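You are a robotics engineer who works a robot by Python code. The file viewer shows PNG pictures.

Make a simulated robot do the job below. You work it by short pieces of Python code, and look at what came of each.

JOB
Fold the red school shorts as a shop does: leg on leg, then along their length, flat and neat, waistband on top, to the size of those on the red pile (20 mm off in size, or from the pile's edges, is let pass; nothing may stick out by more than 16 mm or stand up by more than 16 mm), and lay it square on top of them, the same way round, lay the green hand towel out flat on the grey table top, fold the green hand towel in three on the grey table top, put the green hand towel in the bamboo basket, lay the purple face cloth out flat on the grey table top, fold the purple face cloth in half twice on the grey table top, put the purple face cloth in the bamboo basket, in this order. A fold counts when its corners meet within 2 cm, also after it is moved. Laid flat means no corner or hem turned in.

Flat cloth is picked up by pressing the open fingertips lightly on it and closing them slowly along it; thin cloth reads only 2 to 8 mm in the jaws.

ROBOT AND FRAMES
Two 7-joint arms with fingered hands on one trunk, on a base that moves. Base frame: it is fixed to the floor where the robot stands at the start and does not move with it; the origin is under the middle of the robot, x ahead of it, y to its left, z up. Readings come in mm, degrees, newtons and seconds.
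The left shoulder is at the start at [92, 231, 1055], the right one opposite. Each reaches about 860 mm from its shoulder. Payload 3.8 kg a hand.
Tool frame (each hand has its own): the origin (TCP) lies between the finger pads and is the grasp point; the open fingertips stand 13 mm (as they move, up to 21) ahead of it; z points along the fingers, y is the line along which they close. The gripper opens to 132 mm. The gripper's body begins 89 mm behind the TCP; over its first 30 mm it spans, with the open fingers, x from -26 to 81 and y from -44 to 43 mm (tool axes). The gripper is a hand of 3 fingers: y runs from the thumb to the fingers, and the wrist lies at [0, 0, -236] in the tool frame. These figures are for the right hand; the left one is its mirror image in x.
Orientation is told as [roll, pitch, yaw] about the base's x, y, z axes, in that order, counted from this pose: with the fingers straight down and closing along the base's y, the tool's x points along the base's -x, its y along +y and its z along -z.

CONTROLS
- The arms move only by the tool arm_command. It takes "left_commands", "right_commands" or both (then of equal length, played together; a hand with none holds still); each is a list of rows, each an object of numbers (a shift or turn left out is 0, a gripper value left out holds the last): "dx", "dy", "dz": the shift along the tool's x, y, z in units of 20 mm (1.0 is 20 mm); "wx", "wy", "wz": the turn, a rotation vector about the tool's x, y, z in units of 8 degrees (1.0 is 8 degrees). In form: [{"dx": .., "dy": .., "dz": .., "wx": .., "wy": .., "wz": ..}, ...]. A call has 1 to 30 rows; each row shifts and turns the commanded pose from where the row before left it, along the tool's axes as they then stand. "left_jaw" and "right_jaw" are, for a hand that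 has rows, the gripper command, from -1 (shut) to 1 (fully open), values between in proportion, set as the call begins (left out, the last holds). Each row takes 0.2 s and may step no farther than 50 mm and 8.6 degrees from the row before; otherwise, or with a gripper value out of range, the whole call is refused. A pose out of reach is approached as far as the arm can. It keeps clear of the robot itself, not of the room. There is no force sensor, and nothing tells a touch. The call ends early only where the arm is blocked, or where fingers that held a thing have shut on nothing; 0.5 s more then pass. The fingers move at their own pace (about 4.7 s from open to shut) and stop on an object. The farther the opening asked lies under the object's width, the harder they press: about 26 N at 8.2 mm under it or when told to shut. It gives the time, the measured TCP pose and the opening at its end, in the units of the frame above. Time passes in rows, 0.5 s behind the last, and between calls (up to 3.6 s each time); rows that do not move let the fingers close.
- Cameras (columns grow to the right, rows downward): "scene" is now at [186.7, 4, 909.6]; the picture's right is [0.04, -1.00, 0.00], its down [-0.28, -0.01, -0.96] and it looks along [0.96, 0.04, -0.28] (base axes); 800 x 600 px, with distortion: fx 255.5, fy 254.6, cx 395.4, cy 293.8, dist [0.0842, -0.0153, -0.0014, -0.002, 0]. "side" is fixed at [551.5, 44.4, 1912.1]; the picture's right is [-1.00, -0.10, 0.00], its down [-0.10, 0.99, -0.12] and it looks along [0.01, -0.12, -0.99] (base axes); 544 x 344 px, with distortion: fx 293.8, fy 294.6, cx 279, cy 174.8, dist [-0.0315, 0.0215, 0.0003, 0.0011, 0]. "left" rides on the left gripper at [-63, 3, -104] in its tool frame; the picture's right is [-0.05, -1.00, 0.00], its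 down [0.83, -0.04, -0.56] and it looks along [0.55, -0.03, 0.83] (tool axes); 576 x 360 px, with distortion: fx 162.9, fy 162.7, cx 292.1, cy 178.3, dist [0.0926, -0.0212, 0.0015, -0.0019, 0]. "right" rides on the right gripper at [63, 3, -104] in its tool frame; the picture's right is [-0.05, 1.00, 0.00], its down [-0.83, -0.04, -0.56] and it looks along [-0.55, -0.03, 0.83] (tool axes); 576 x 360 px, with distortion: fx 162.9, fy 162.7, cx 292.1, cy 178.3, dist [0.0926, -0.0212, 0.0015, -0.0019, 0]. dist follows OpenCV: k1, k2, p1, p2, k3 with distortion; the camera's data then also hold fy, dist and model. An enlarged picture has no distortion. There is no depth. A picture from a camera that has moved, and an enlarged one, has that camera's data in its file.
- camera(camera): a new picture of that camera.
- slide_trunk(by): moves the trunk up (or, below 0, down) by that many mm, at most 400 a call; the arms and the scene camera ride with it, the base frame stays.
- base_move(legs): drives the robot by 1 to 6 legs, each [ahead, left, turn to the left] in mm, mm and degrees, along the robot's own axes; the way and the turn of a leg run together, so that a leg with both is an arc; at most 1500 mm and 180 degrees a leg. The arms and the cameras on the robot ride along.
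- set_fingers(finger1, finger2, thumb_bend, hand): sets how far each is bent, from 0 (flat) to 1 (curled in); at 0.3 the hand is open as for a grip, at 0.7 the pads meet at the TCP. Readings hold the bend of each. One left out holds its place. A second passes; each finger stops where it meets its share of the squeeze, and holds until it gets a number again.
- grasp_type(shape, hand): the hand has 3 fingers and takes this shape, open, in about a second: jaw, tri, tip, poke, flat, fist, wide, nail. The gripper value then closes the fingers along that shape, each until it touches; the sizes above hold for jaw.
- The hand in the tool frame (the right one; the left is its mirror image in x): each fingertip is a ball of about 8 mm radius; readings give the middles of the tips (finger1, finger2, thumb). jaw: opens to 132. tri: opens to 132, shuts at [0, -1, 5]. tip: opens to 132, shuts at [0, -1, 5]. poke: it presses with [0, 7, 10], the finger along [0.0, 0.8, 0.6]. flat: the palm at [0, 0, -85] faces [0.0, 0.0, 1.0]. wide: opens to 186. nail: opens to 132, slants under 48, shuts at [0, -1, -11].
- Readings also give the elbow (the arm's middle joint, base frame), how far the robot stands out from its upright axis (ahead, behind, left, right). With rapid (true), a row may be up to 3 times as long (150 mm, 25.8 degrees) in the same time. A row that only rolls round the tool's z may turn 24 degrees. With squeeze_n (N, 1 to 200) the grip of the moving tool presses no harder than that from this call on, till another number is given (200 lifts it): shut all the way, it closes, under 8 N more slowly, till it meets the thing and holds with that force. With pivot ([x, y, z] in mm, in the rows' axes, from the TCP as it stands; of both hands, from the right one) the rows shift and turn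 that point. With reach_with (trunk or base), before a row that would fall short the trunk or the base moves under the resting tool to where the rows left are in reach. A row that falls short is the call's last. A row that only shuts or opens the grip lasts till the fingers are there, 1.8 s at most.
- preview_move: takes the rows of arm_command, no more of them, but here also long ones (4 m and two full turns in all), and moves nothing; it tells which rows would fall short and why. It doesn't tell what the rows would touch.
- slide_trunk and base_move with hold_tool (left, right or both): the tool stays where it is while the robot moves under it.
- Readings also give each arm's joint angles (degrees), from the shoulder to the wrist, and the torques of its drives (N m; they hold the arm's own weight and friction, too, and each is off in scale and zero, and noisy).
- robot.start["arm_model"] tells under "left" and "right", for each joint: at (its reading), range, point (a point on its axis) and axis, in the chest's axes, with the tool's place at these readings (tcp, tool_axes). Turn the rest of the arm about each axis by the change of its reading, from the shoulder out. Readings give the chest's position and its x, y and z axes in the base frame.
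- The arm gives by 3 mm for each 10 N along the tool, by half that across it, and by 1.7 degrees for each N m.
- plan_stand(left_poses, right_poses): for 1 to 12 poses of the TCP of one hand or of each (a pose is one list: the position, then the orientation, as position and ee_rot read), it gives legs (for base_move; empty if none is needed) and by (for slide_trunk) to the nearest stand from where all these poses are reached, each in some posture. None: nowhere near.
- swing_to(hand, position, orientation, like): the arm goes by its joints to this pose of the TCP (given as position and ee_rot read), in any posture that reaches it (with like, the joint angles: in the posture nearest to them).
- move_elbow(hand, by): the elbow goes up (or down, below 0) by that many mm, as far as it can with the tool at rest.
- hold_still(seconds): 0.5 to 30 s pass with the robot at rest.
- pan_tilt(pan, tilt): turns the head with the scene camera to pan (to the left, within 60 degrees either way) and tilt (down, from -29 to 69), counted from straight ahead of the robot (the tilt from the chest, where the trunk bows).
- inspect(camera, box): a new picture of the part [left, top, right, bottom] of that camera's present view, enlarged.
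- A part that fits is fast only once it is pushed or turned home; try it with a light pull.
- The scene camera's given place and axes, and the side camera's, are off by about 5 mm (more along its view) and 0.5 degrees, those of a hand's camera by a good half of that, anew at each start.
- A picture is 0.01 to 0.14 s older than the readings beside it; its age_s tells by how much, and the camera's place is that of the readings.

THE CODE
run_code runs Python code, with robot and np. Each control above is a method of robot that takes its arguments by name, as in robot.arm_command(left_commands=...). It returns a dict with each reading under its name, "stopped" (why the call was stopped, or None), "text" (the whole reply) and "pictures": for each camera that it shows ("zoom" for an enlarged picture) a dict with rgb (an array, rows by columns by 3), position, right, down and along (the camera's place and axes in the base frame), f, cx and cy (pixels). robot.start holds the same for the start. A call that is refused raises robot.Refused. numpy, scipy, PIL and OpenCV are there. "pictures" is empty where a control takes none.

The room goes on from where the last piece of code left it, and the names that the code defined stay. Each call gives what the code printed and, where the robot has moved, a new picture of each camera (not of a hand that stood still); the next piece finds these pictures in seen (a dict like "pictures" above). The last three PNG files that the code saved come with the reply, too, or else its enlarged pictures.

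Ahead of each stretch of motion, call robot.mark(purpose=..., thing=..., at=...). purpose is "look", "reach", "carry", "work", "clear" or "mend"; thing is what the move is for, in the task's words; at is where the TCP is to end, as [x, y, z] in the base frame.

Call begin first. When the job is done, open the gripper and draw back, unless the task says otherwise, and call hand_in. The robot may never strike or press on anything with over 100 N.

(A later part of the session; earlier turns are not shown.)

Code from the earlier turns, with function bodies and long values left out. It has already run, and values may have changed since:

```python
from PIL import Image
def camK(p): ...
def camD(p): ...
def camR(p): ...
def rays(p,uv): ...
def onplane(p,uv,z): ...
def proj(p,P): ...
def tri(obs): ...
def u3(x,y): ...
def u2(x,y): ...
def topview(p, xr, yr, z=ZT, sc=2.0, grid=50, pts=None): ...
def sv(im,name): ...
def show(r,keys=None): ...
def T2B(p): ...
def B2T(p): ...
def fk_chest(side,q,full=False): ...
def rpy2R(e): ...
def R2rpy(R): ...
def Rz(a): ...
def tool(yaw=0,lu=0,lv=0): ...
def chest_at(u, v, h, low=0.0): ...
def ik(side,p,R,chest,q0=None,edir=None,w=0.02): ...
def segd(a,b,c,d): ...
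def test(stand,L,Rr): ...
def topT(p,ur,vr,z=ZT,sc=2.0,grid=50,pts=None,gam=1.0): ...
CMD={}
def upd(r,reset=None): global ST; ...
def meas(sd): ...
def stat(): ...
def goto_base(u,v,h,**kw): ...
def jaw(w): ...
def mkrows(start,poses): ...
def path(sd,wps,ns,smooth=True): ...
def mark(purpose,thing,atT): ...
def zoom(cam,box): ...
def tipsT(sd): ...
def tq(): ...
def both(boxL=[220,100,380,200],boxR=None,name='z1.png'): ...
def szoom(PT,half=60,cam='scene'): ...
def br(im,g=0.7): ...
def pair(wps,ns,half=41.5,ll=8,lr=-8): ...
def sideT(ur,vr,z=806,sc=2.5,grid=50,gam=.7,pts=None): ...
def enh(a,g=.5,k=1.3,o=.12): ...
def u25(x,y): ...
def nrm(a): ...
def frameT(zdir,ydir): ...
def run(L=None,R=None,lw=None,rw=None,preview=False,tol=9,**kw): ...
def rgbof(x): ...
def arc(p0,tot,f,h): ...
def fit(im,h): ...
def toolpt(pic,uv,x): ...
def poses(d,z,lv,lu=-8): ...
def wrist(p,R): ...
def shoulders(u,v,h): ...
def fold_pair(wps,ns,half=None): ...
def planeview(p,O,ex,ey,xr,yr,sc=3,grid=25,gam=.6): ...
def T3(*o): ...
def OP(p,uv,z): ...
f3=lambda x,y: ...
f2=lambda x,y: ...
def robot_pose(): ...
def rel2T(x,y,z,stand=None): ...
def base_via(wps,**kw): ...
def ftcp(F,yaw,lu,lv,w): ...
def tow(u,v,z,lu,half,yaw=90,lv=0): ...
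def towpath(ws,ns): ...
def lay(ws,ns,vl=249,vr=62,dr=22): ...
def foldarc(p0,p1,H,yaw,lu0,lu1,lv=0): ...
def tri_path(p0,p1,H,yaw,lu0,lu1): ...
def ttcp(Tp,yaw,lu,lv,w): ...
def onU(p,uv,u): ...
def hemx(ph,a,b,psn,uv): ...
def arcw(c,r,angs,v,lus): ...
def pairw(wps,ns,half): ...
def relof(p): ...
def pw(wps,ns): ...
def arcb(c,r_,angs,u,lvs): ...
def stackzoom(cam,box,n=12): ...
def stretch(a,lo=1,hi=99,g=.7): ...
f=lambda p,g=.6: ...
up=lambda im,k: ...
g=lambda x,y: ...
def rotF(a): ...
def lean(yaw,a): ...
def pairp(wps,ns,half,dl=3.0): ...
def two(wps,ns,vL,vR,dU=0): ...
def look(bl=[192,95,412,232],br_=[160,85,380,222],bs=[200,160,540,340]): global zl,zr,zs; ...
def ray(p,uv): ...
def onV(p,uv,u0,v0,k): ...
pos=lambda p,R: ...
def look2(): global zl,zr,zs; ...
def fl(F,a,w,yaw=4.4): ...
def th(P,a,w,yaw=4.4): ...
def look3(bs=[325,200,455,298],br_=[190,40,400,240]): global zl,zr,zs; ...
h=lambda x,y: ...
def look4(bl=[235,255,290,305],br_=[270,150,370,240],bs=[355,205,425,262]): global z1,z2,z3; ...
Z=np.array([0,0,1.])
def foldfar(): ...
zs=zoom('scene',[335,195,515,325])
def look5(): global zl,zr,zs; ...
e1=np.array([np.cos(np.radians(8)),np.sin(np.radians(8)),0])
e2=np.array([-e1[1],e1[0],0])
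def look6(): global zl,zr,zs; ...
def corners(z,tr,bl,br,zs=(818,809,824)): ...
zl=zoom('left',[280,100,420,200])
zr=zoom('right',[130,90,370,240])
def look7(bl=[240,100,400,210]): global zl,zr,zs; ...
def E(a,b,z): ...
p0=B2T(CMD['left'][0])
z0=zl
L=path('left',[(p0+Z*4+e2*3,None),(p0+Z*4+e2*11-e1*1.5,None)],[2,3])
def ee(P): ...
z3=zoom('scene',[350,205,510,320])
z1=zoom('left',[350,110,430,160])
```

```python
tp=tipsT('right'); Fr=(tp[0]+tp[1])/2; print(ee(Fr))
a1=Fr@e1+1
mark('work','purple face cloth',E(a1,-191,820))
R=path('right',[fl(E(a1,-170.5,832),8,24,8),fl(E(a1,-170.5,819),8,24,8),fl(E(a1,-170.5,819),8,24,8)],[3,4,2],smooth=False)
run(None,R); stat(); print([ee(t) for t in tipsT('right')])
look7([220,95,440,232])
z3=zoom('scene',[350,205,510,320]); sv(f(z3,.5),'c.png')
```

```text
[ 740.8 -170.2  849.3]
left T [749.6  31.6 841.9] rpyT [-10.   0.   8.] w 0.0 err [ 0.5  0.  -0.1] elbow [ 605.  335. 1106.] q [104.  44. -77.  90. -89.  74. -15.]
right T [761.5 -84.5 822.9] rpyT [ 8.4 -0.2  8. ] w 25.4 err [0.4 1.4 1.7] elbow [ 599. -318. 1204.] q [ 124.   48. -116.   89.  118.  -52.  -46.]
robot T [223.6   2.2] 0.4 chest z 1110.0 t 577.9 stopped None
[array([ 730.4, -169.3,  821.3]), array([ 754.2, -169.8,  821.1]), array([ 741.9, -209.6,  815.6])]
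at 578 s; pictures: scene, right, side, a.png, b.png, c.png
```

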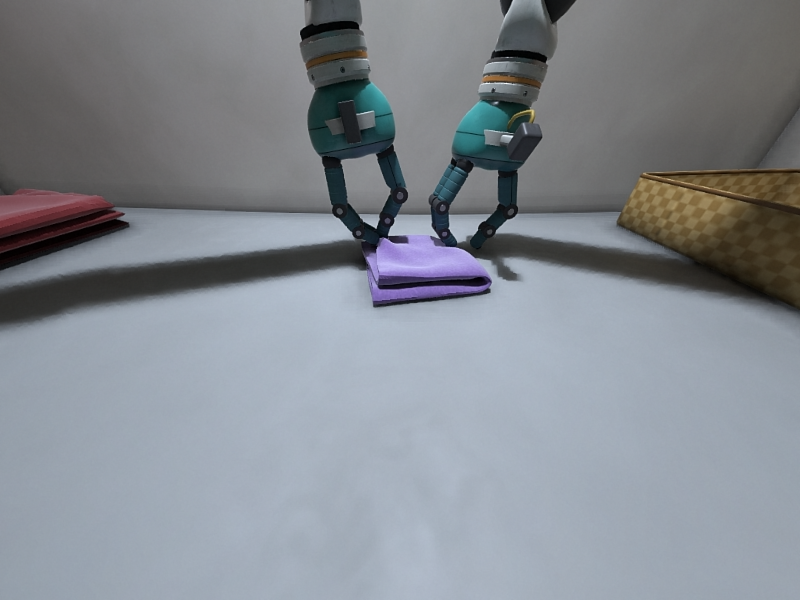

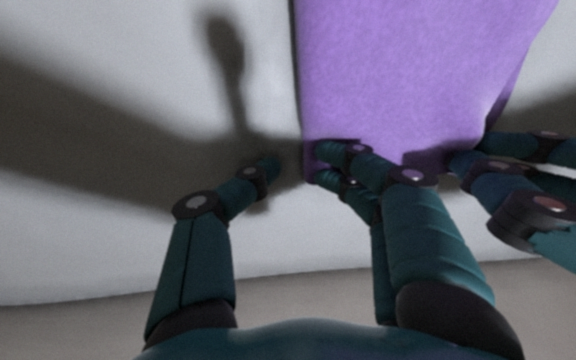

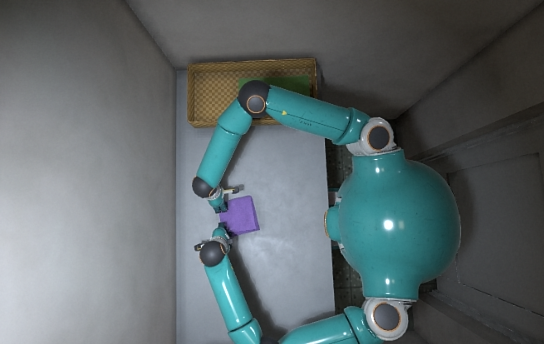

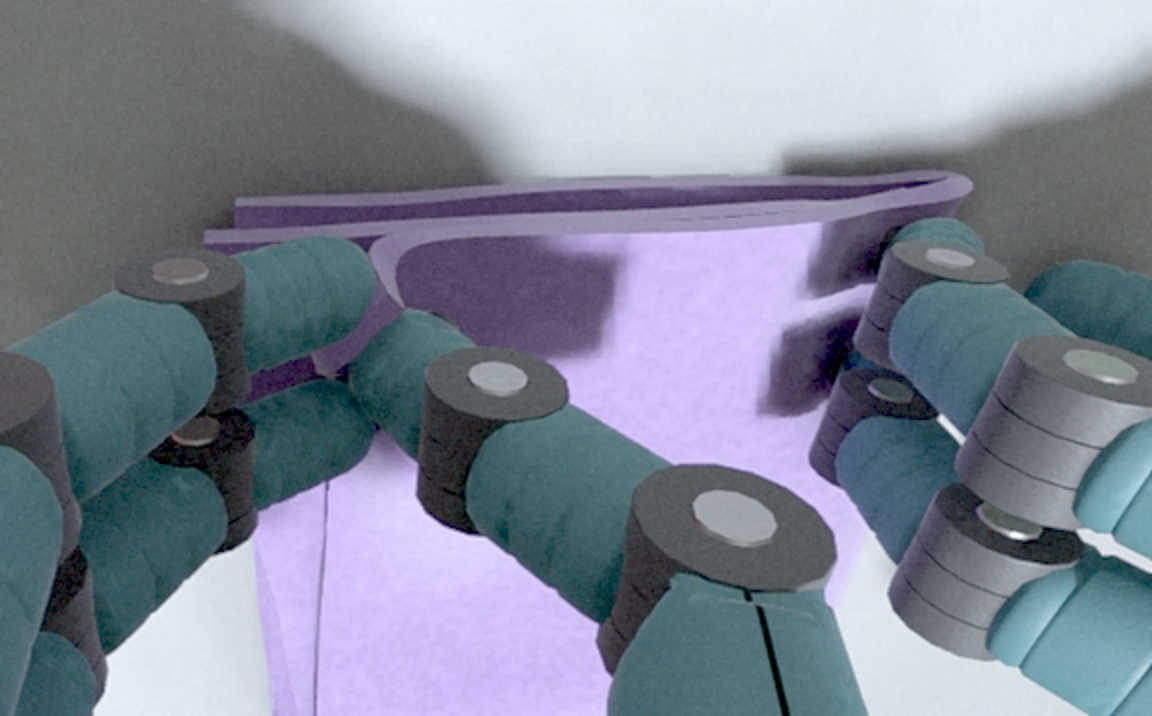

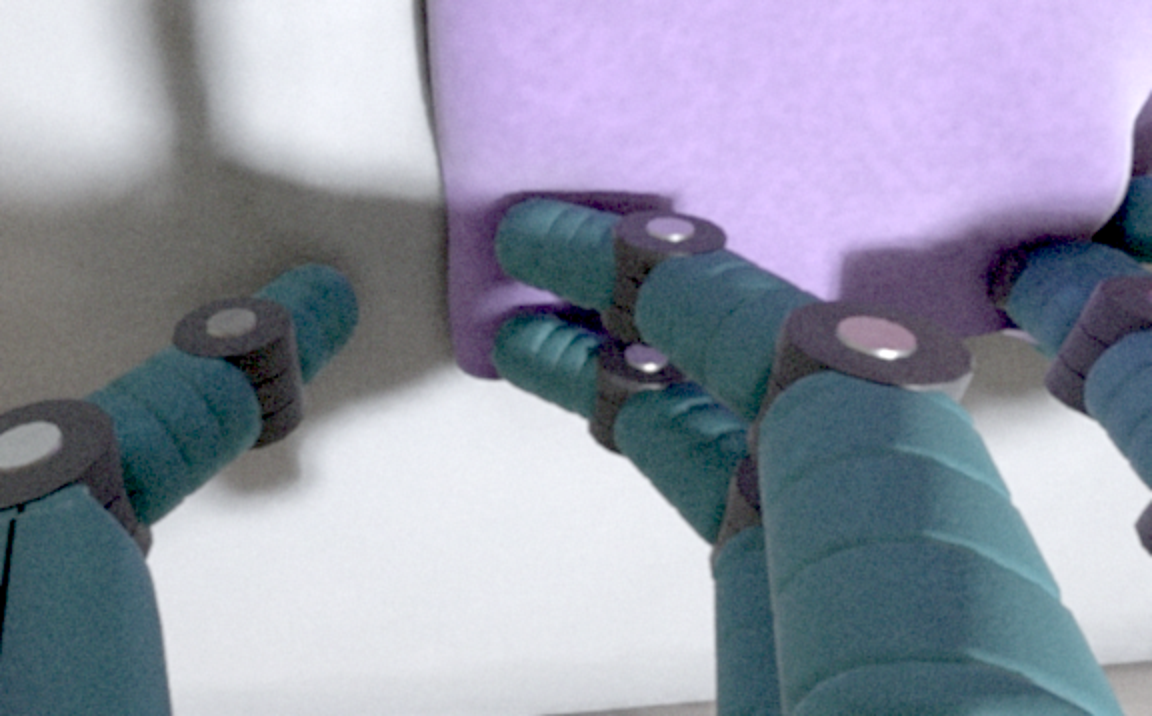

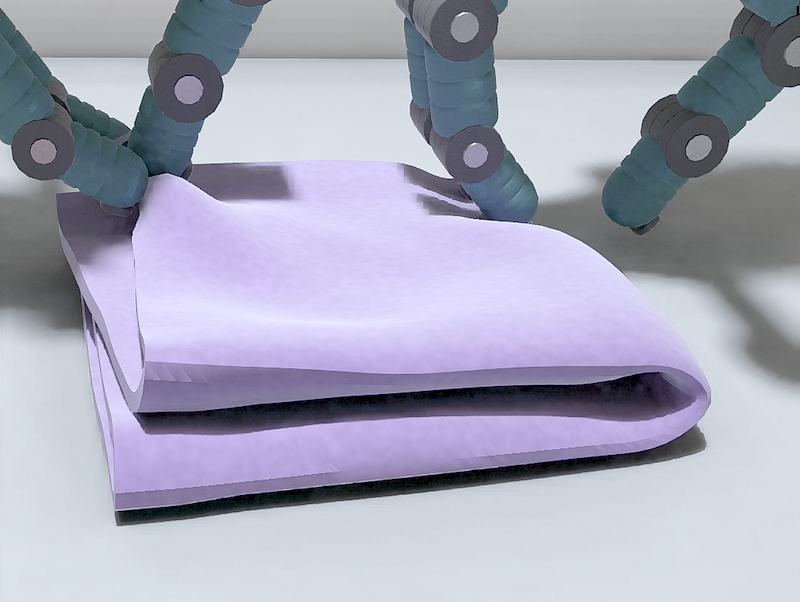

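```python
print('BL',ee(OP(zl,h(236,202),803)[0]),'TR',ee(OP(zl,h(205,236),815)[0]))
tp=tipsT('left'); print([ee(t) for t in tp])
TH=tp[2].copy()
t1,t2=TH@e1,TH@e2
L=path('left',[th(E(t1,t2+1,837),-2,16,8),th(E(t1+3,t2+2,835),8,34,8)],[3,4],smooth=False)
run(L,None,lw=34); stat(); print([ee(t) for t in tipsT('left')])
look7([220,95,440,232])
```

```text
BL [761.5 -53.1 803. ] TR [760.3 -48.1 815. ]
[array([758.3, -69.2, 835.1]), array([734.4, -69.9, 836.1]), array([746.4, -81.8, 838.7])]
left T [750.7  50.4 842.6] rpyT [8.  0.  8.2] w 34.6 err [1.  0.2 0. ] elbow [ 617.  279. 1123.] q [110.  35. -84.  80. -89.  88. -14.]
right T [761.6 -84.5 823.1] rpyT [ 8.4 -0.2  7.9] w 24.4 err [0.5 1.4 1.9] elbow [ 599. -318. 1204.] q [ 124.   48. -116.   89.  118.  -52.  -46.]
robot T [223.6   2.2] 0.4 chest z 1109.9 t 579.7 stopped None
[array([762.2, -29. , 841.3]), array([738.2, -30.1, 840.6]), array([751.1, -79.6, 834.7])]
at 580 s; pictures: scene, left, side, a.png, c.png, b.png
```

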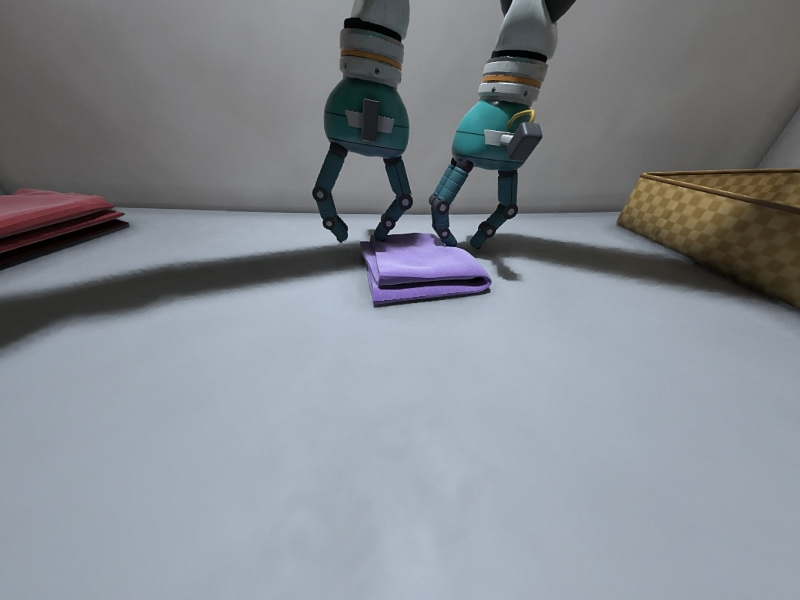

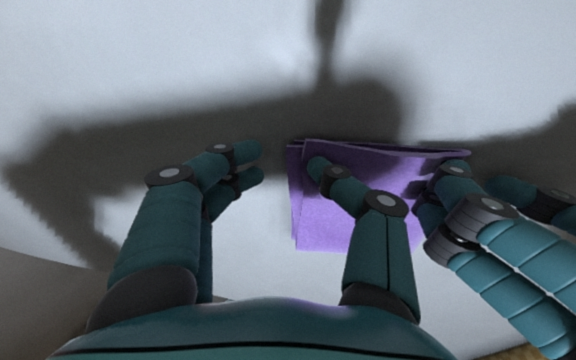

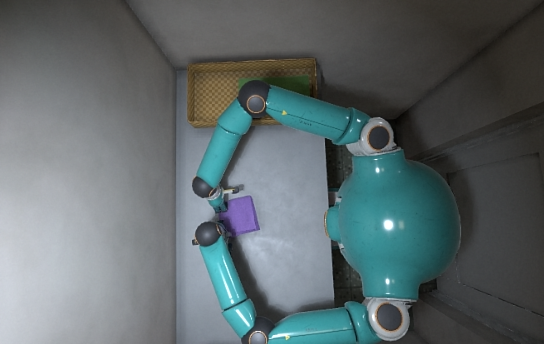

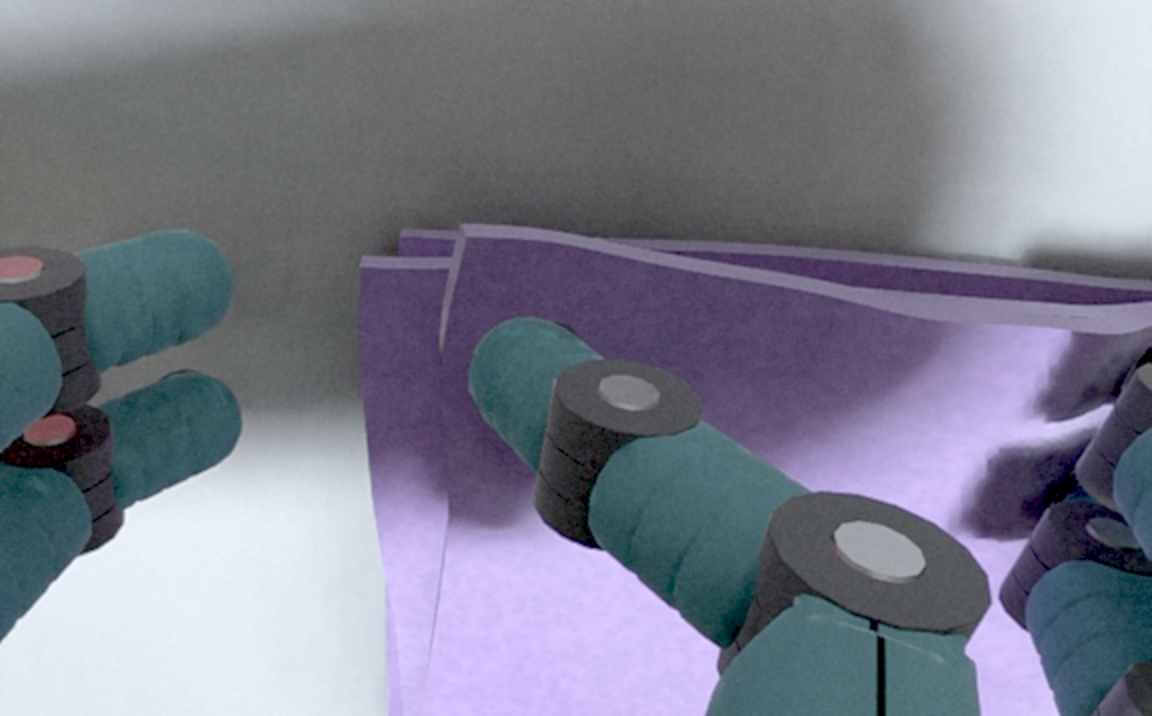

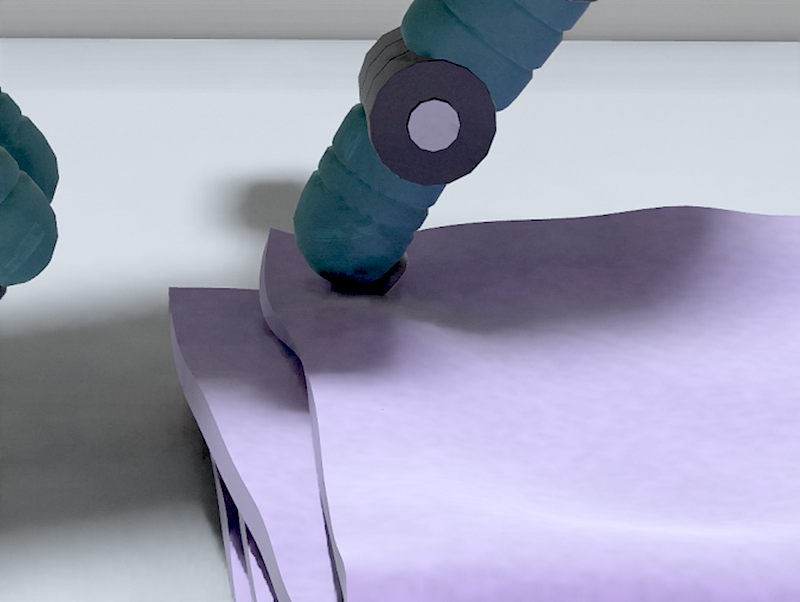

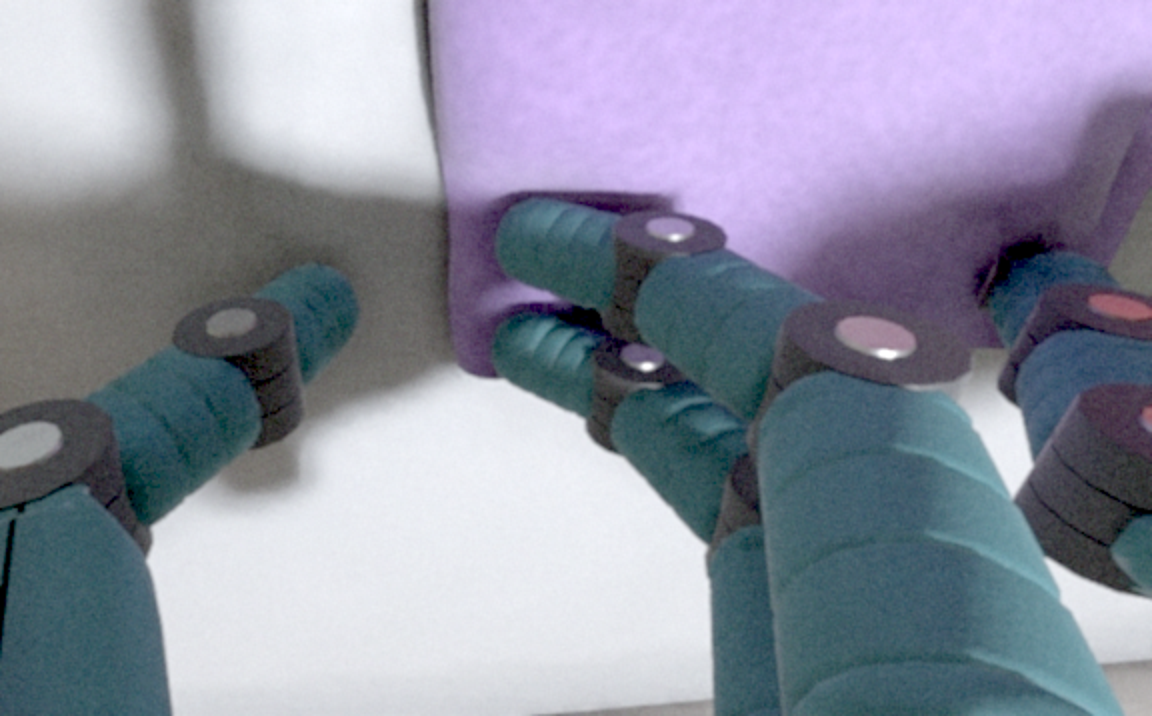

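```python
def t3(*o):
    X,e=tri(list(o)); return ee(B2T(X)),e
print('TR',t3((zl,h(362,261)),(zs,(169,289))))
print('BR',t3((zl,h(463,230)),(zs,(270,230))))
print('BL',ee(OP(zl,h(401,234),803)[0]))
```

```text
TR (array([759.3, -45.8, 815.9]), [0.5, 0.5])
BR (array([768.1, -61.9, 821.2]), [0.7, 0.7])
BL [759.6 -50.  803. ]
at 580 s; pictures: none, as the robot has not moved
```

```python
mark('work','purple face cloth',E(743,-47,840))
L=path('left',[th(E(749,-78.5,832.5),8,34,8),th(E(742.5,-72,832.5),8,34,8)],[2,4],smooth=False)
run(L,None); stat(); print([ee(t) for t in tipsT('left')])
look7([220,95,440,232])
```

```text
left T [742.5  57.4 840.4] rpyT [ 7.9 -0.1  8.2] w 34.9 err [0.7 0.4 0.3] elbow [ 615.  289. 1122.] q [109.  37. -84.  83. -89.  88. -12.]
right T [761.5 -84.6 823.1] rpyT [ 8.4 -0.2  7.9] w 24.4 err [0.4 1.3 1.9] elbow [ 599. -318. 1204.] q [ 124.   48. -116.   89.  118.  -52.  -46.]
robot T [223.6   2.2] 0.4 chest z 1110.0 t 581.1 stopped None
[array([755.1, -20.9, 839.1]), array([731.1, -22. , 838.3]), array([744. , -71.5, 832.6])]
at 581 s; pictures: scene, left, side, a.png, c.png, b.png
```

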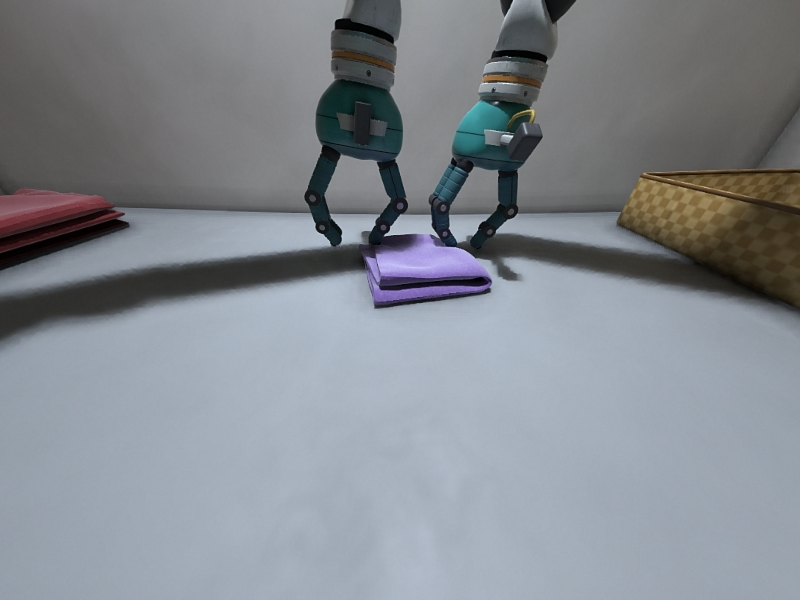

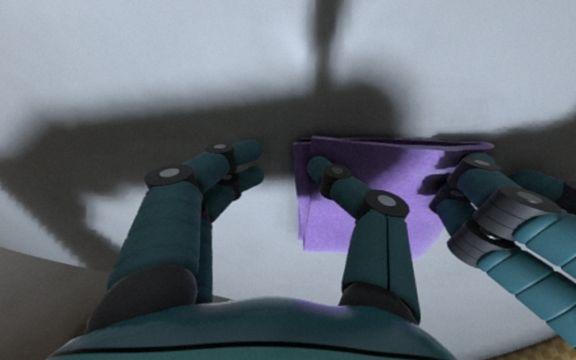

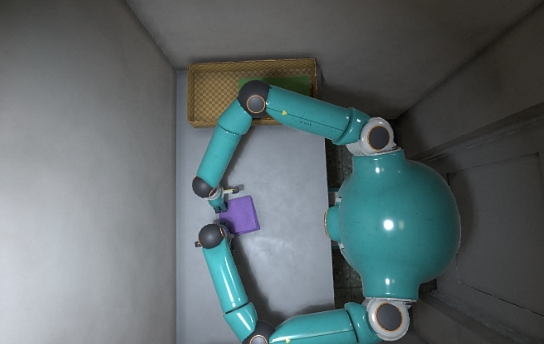

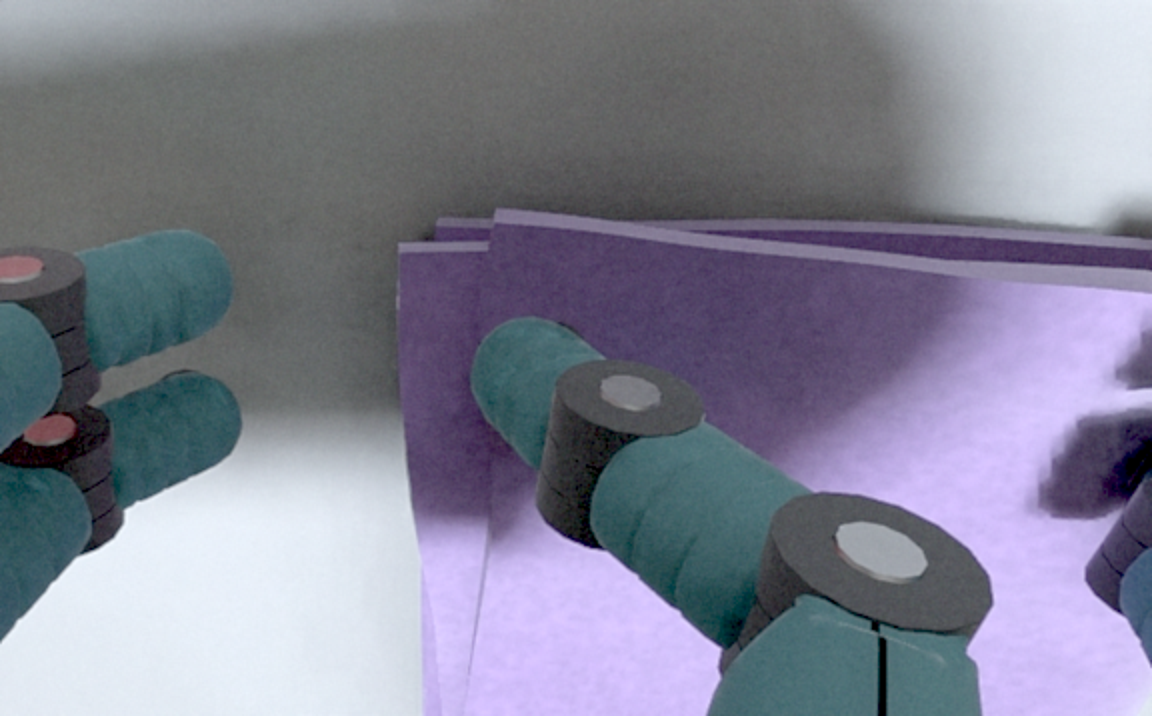

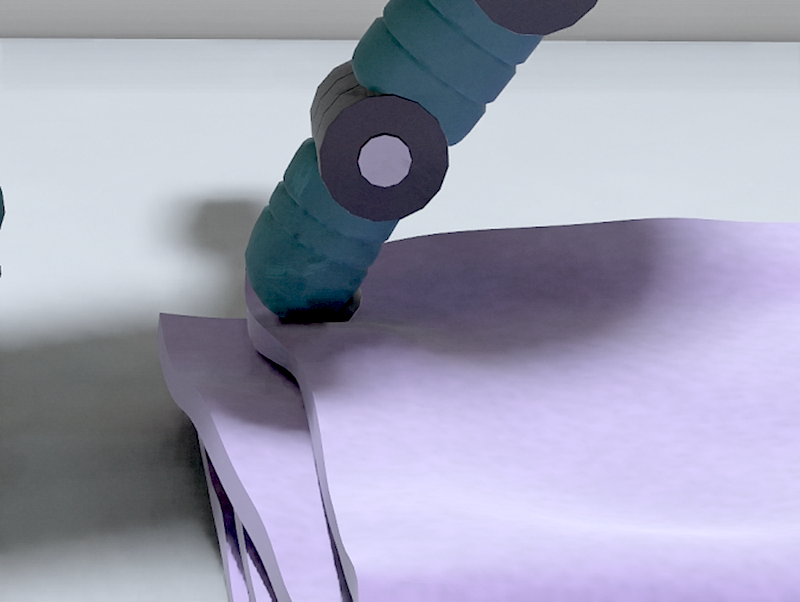

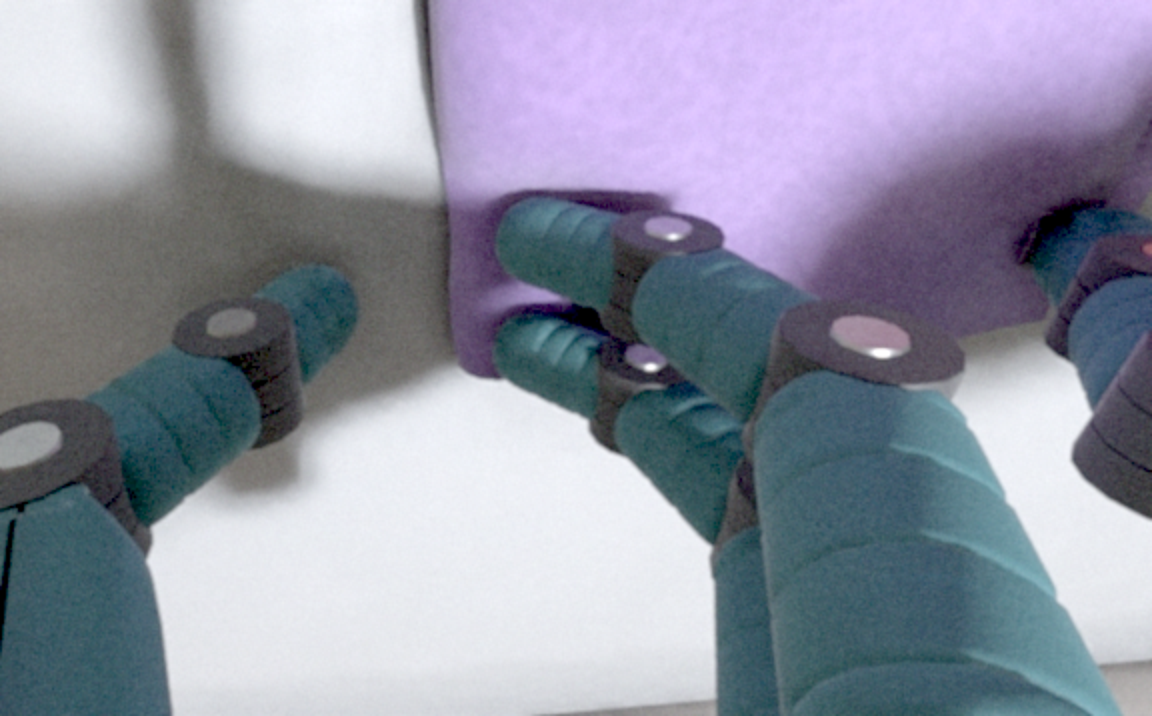

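```python
print('TR',t3((zl,h(399,247)),(zs,(160,314))))
for z in (816,819,822): print('BR',ee(OP(zl,h(496,215),z)[0]))
print('BL',ee(OP(zl,h(437,222),803)[0]))
z1=zoom('left',[275,120,355,170]); sv(np.array(Image.fromarray(f(z1,.5)).resize((1152,716),Image.BICUBIC)),'a.png')
z3=zoom('scene',[350,205,510,320]); sv(f(z3,.5),'c.png')
z4=zoom('left',[270,110,520,266]); sv(np.array(Image.fromarray(f(z4,.5)).resize((1152,716),Image.BICUBIC)),'b.png')
```

```text
TR (array([755.1, -44. , 813.7]), [0.6, 0.6])
BR [762.6 -58.  816. ]
BR [763.7 -57.9 819. ]
BR [764.7 -58.  822. ]
BL [755.9 -48.4 803. ]
at 581 s; pictures: a.png, c.png, b.png
```

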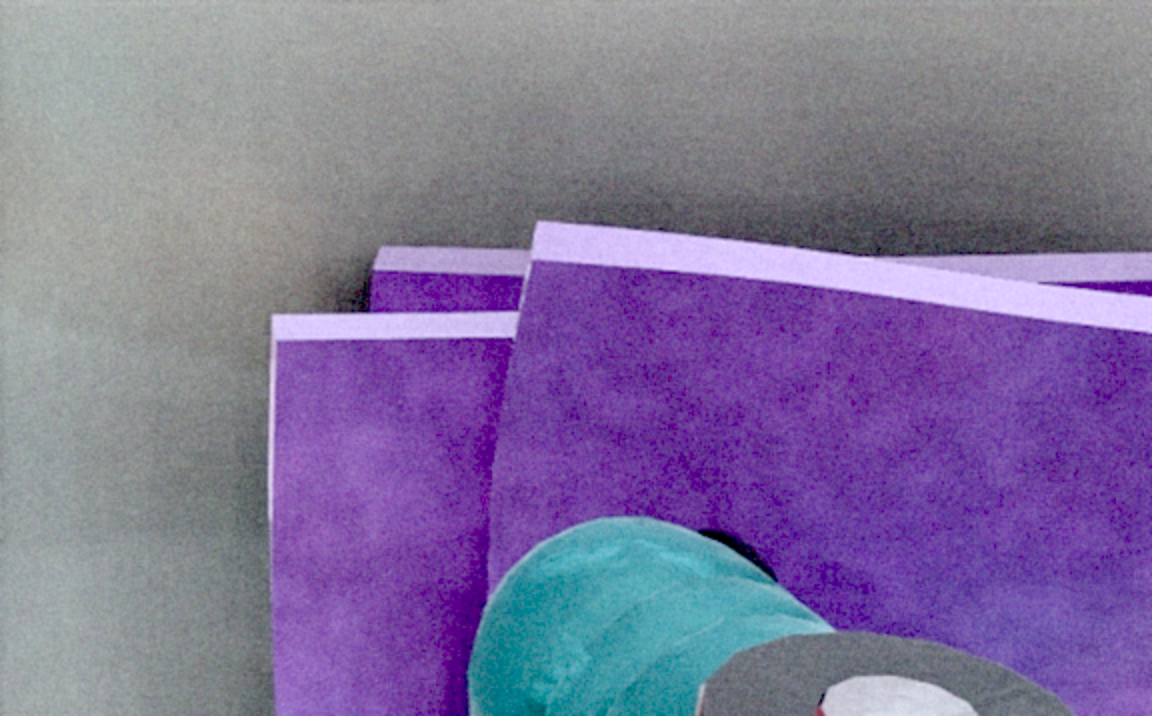

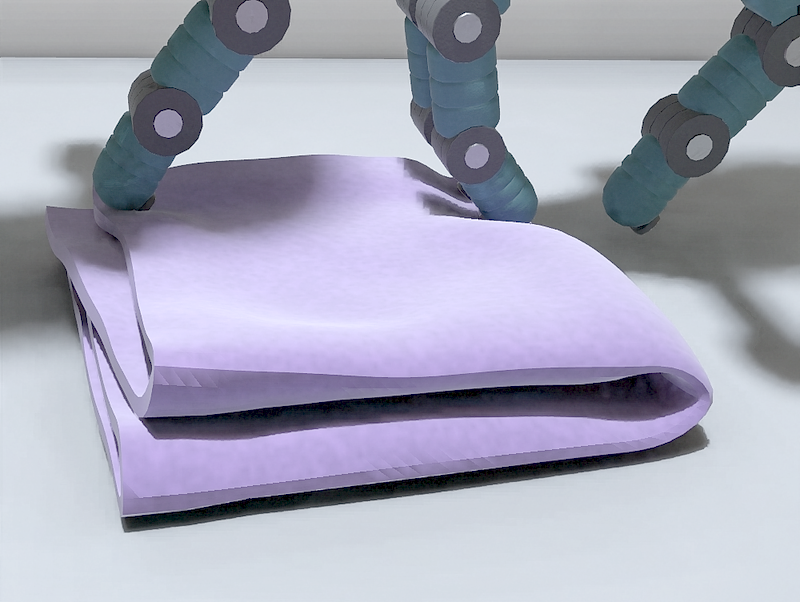

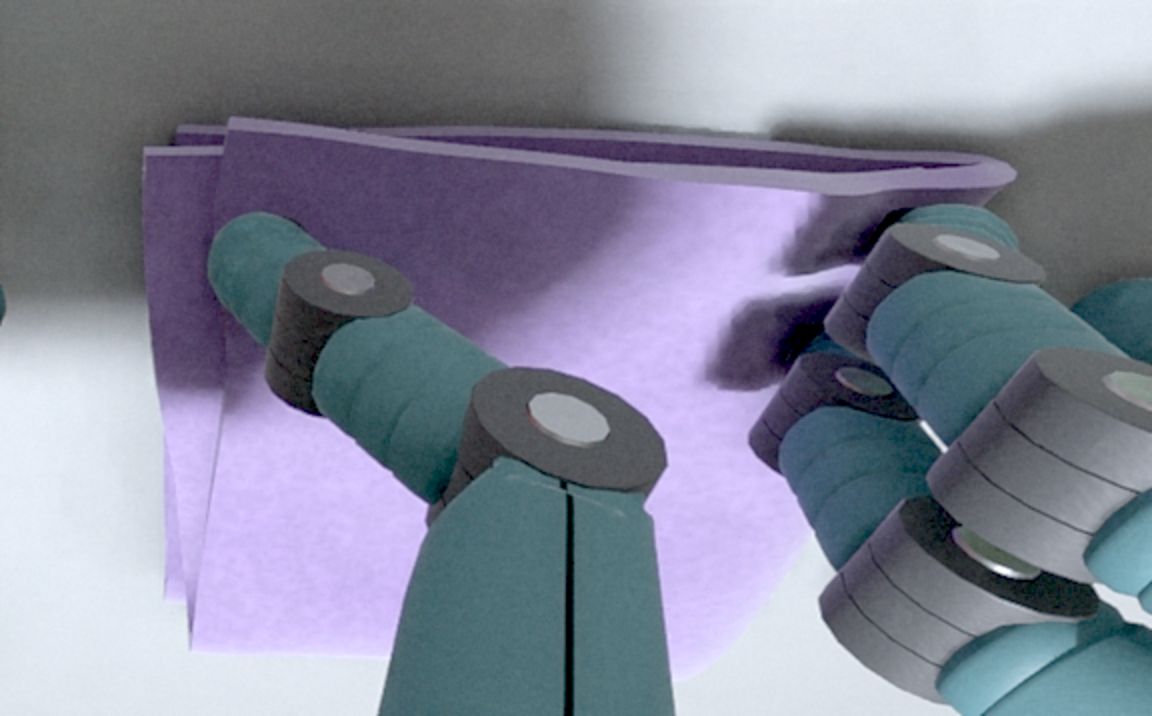

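```python
L=path('left',[th(E(742.5,-72,836),8,34,8),th(E(736,-71,836),8,34,8)],[2,3],smooth=False)
run(L,None); stat(); print([ee(t) for t in tipsT('left')])
look7([220,95,440,232])
```

```text
left T [736.   56.4 844. ] rpyT [ 7.9 -0.1  8.1] w 34.8 err [ 0.8 -0.7  0.4] elbow [ 614.  291. 1125.] q [110.  38. -83.  85. -89.  88. -11.]
right T [761.6 -84.5 823.2] rpyT [ 8.4 -0.2  7.9] w 23.6 err [0.5 1.4 2. ] elbow [ 599. -318. 1204.] q [ 124.   48. -116.   89.  118.  -52.  -46.]
robot T [223.6   2.2] 0.4 chest z 1110.0 t 582.4 stopped None
[array([748.6, -21. , 842.7]), array([724.6, -22.1, 841.9]), array([737.4, -71.6, 836.2])]
at 582 s; pictures: scene, left, side, a.png, c.png, b.png
```

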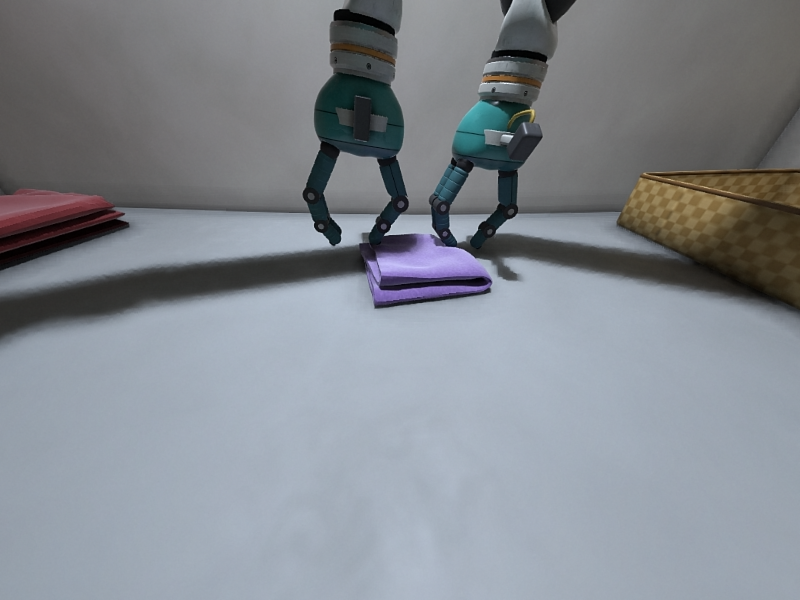

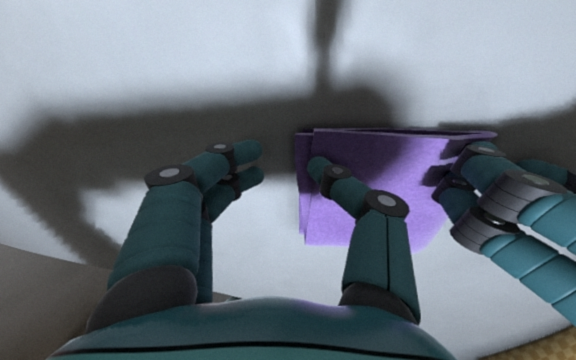

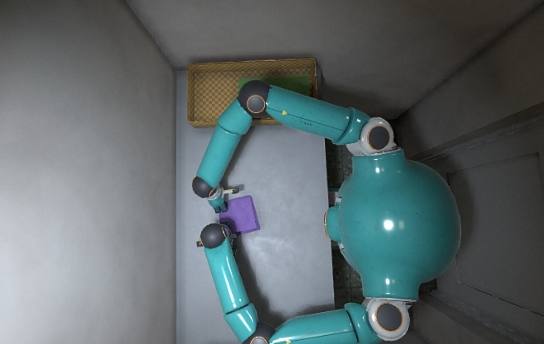

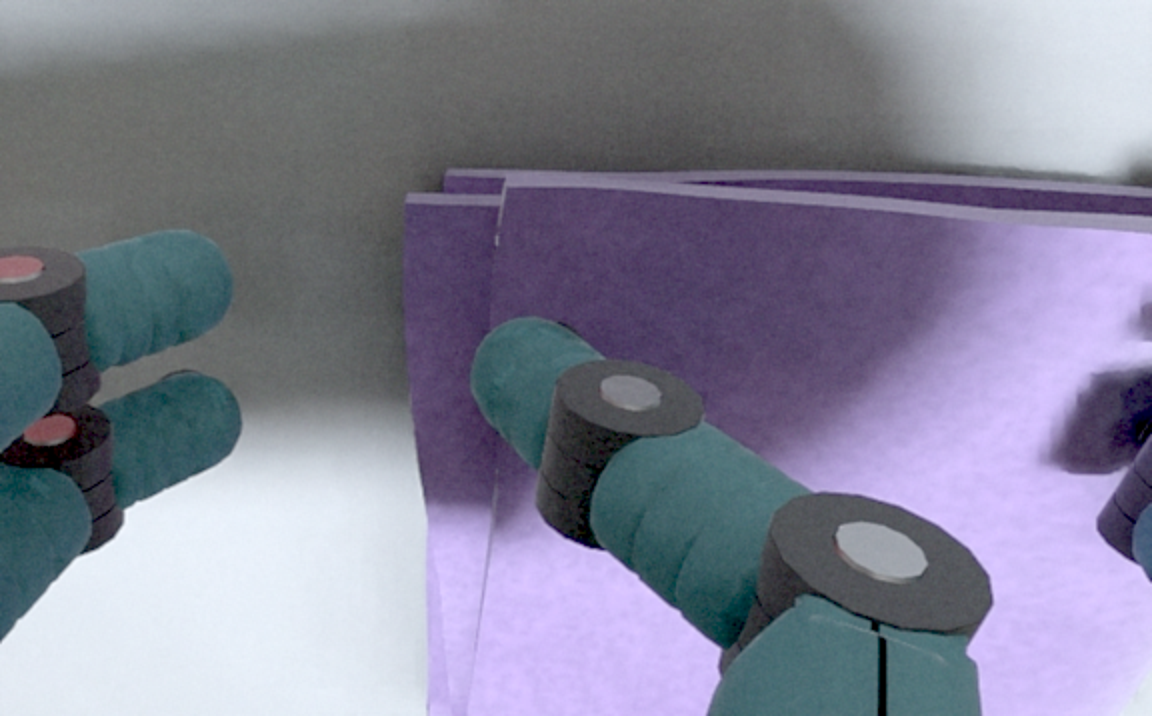

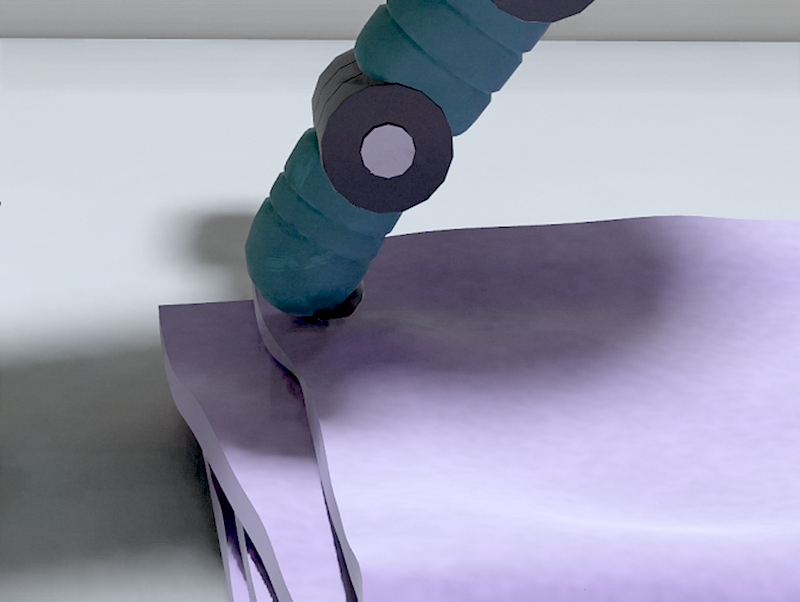

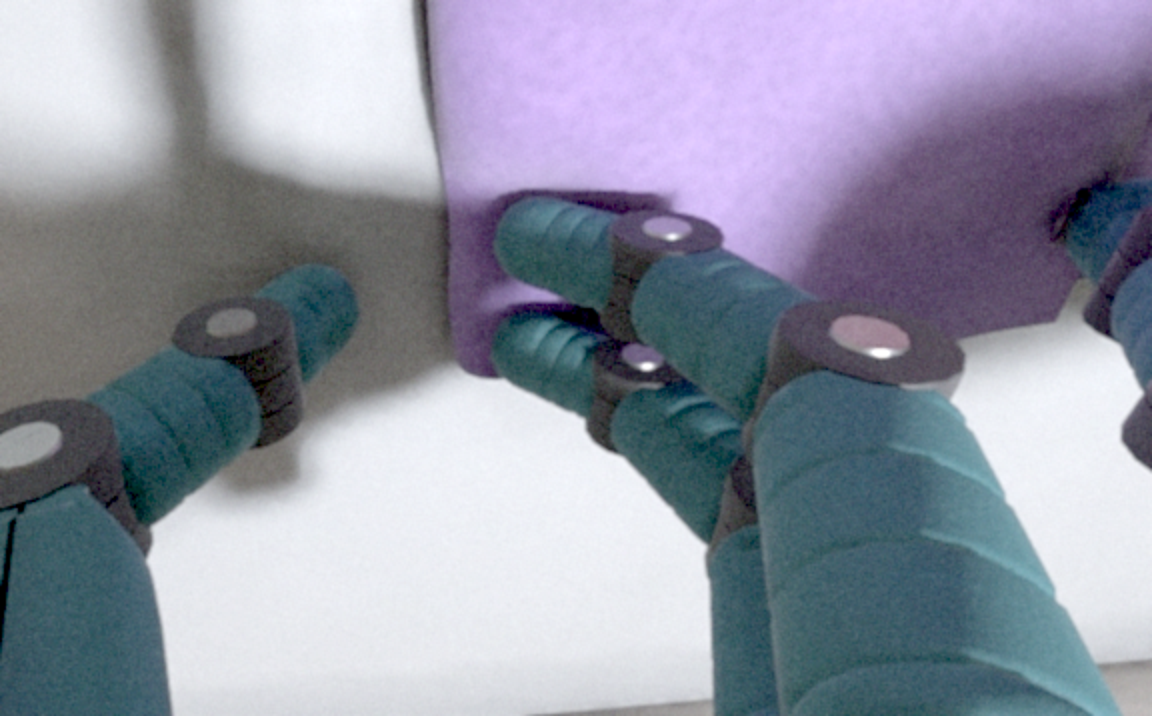

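```python
print('TR',t3((zl,h(406,198)),(zs,(159,306))),'BR',ee(OP(zl,h(506,178),819)[0]),'BL',ee(OP(zl,h(447,174),803)[0]))
mark('clear','purple face cloth',E(740,-47,870))
pr=B2T(CMD['right'][0]); pl=B2T(CMD['left'][0])
R=path('right',[(pr+Z*10,None),(pr+Z*45,None)],[3,3])
L=[CMD['left']]*3+path('left',[(pl+Z*22+e1*10,None)],[3])
run(L,R); stat()
look7([240,105,400,205])
```

```text
TR (array([755.6, -44.1, 814.8]), [0.4, 0.4]) BR [761.4 -58.7 819. ] BL [756.4 -49.1 803. ]
left T [746.1  58.3 866. ] rpyT [7.9 0.  8.2] w 34.8 err [ 1.  -0.1  0.4] elbow [ 615.  290. 1135.] q [112.  38. -82.  83. -87.  90. -13.]
right T [761.1 -85.9 865.4] rpyT [8.1 0.  8. ] w 23.8 err [-0.1  0.1 -0.8] elbow [ 589. -323. 1229.] q [ 129.   51. -115.   90.  121.  -56.  -46.]
robot T [223.6   2.2] 0.4 chest z 1109.2 t 584.1 stopped None
at 584 s; pictures: scene, right, left, side, a.png, c.png, b.png
```

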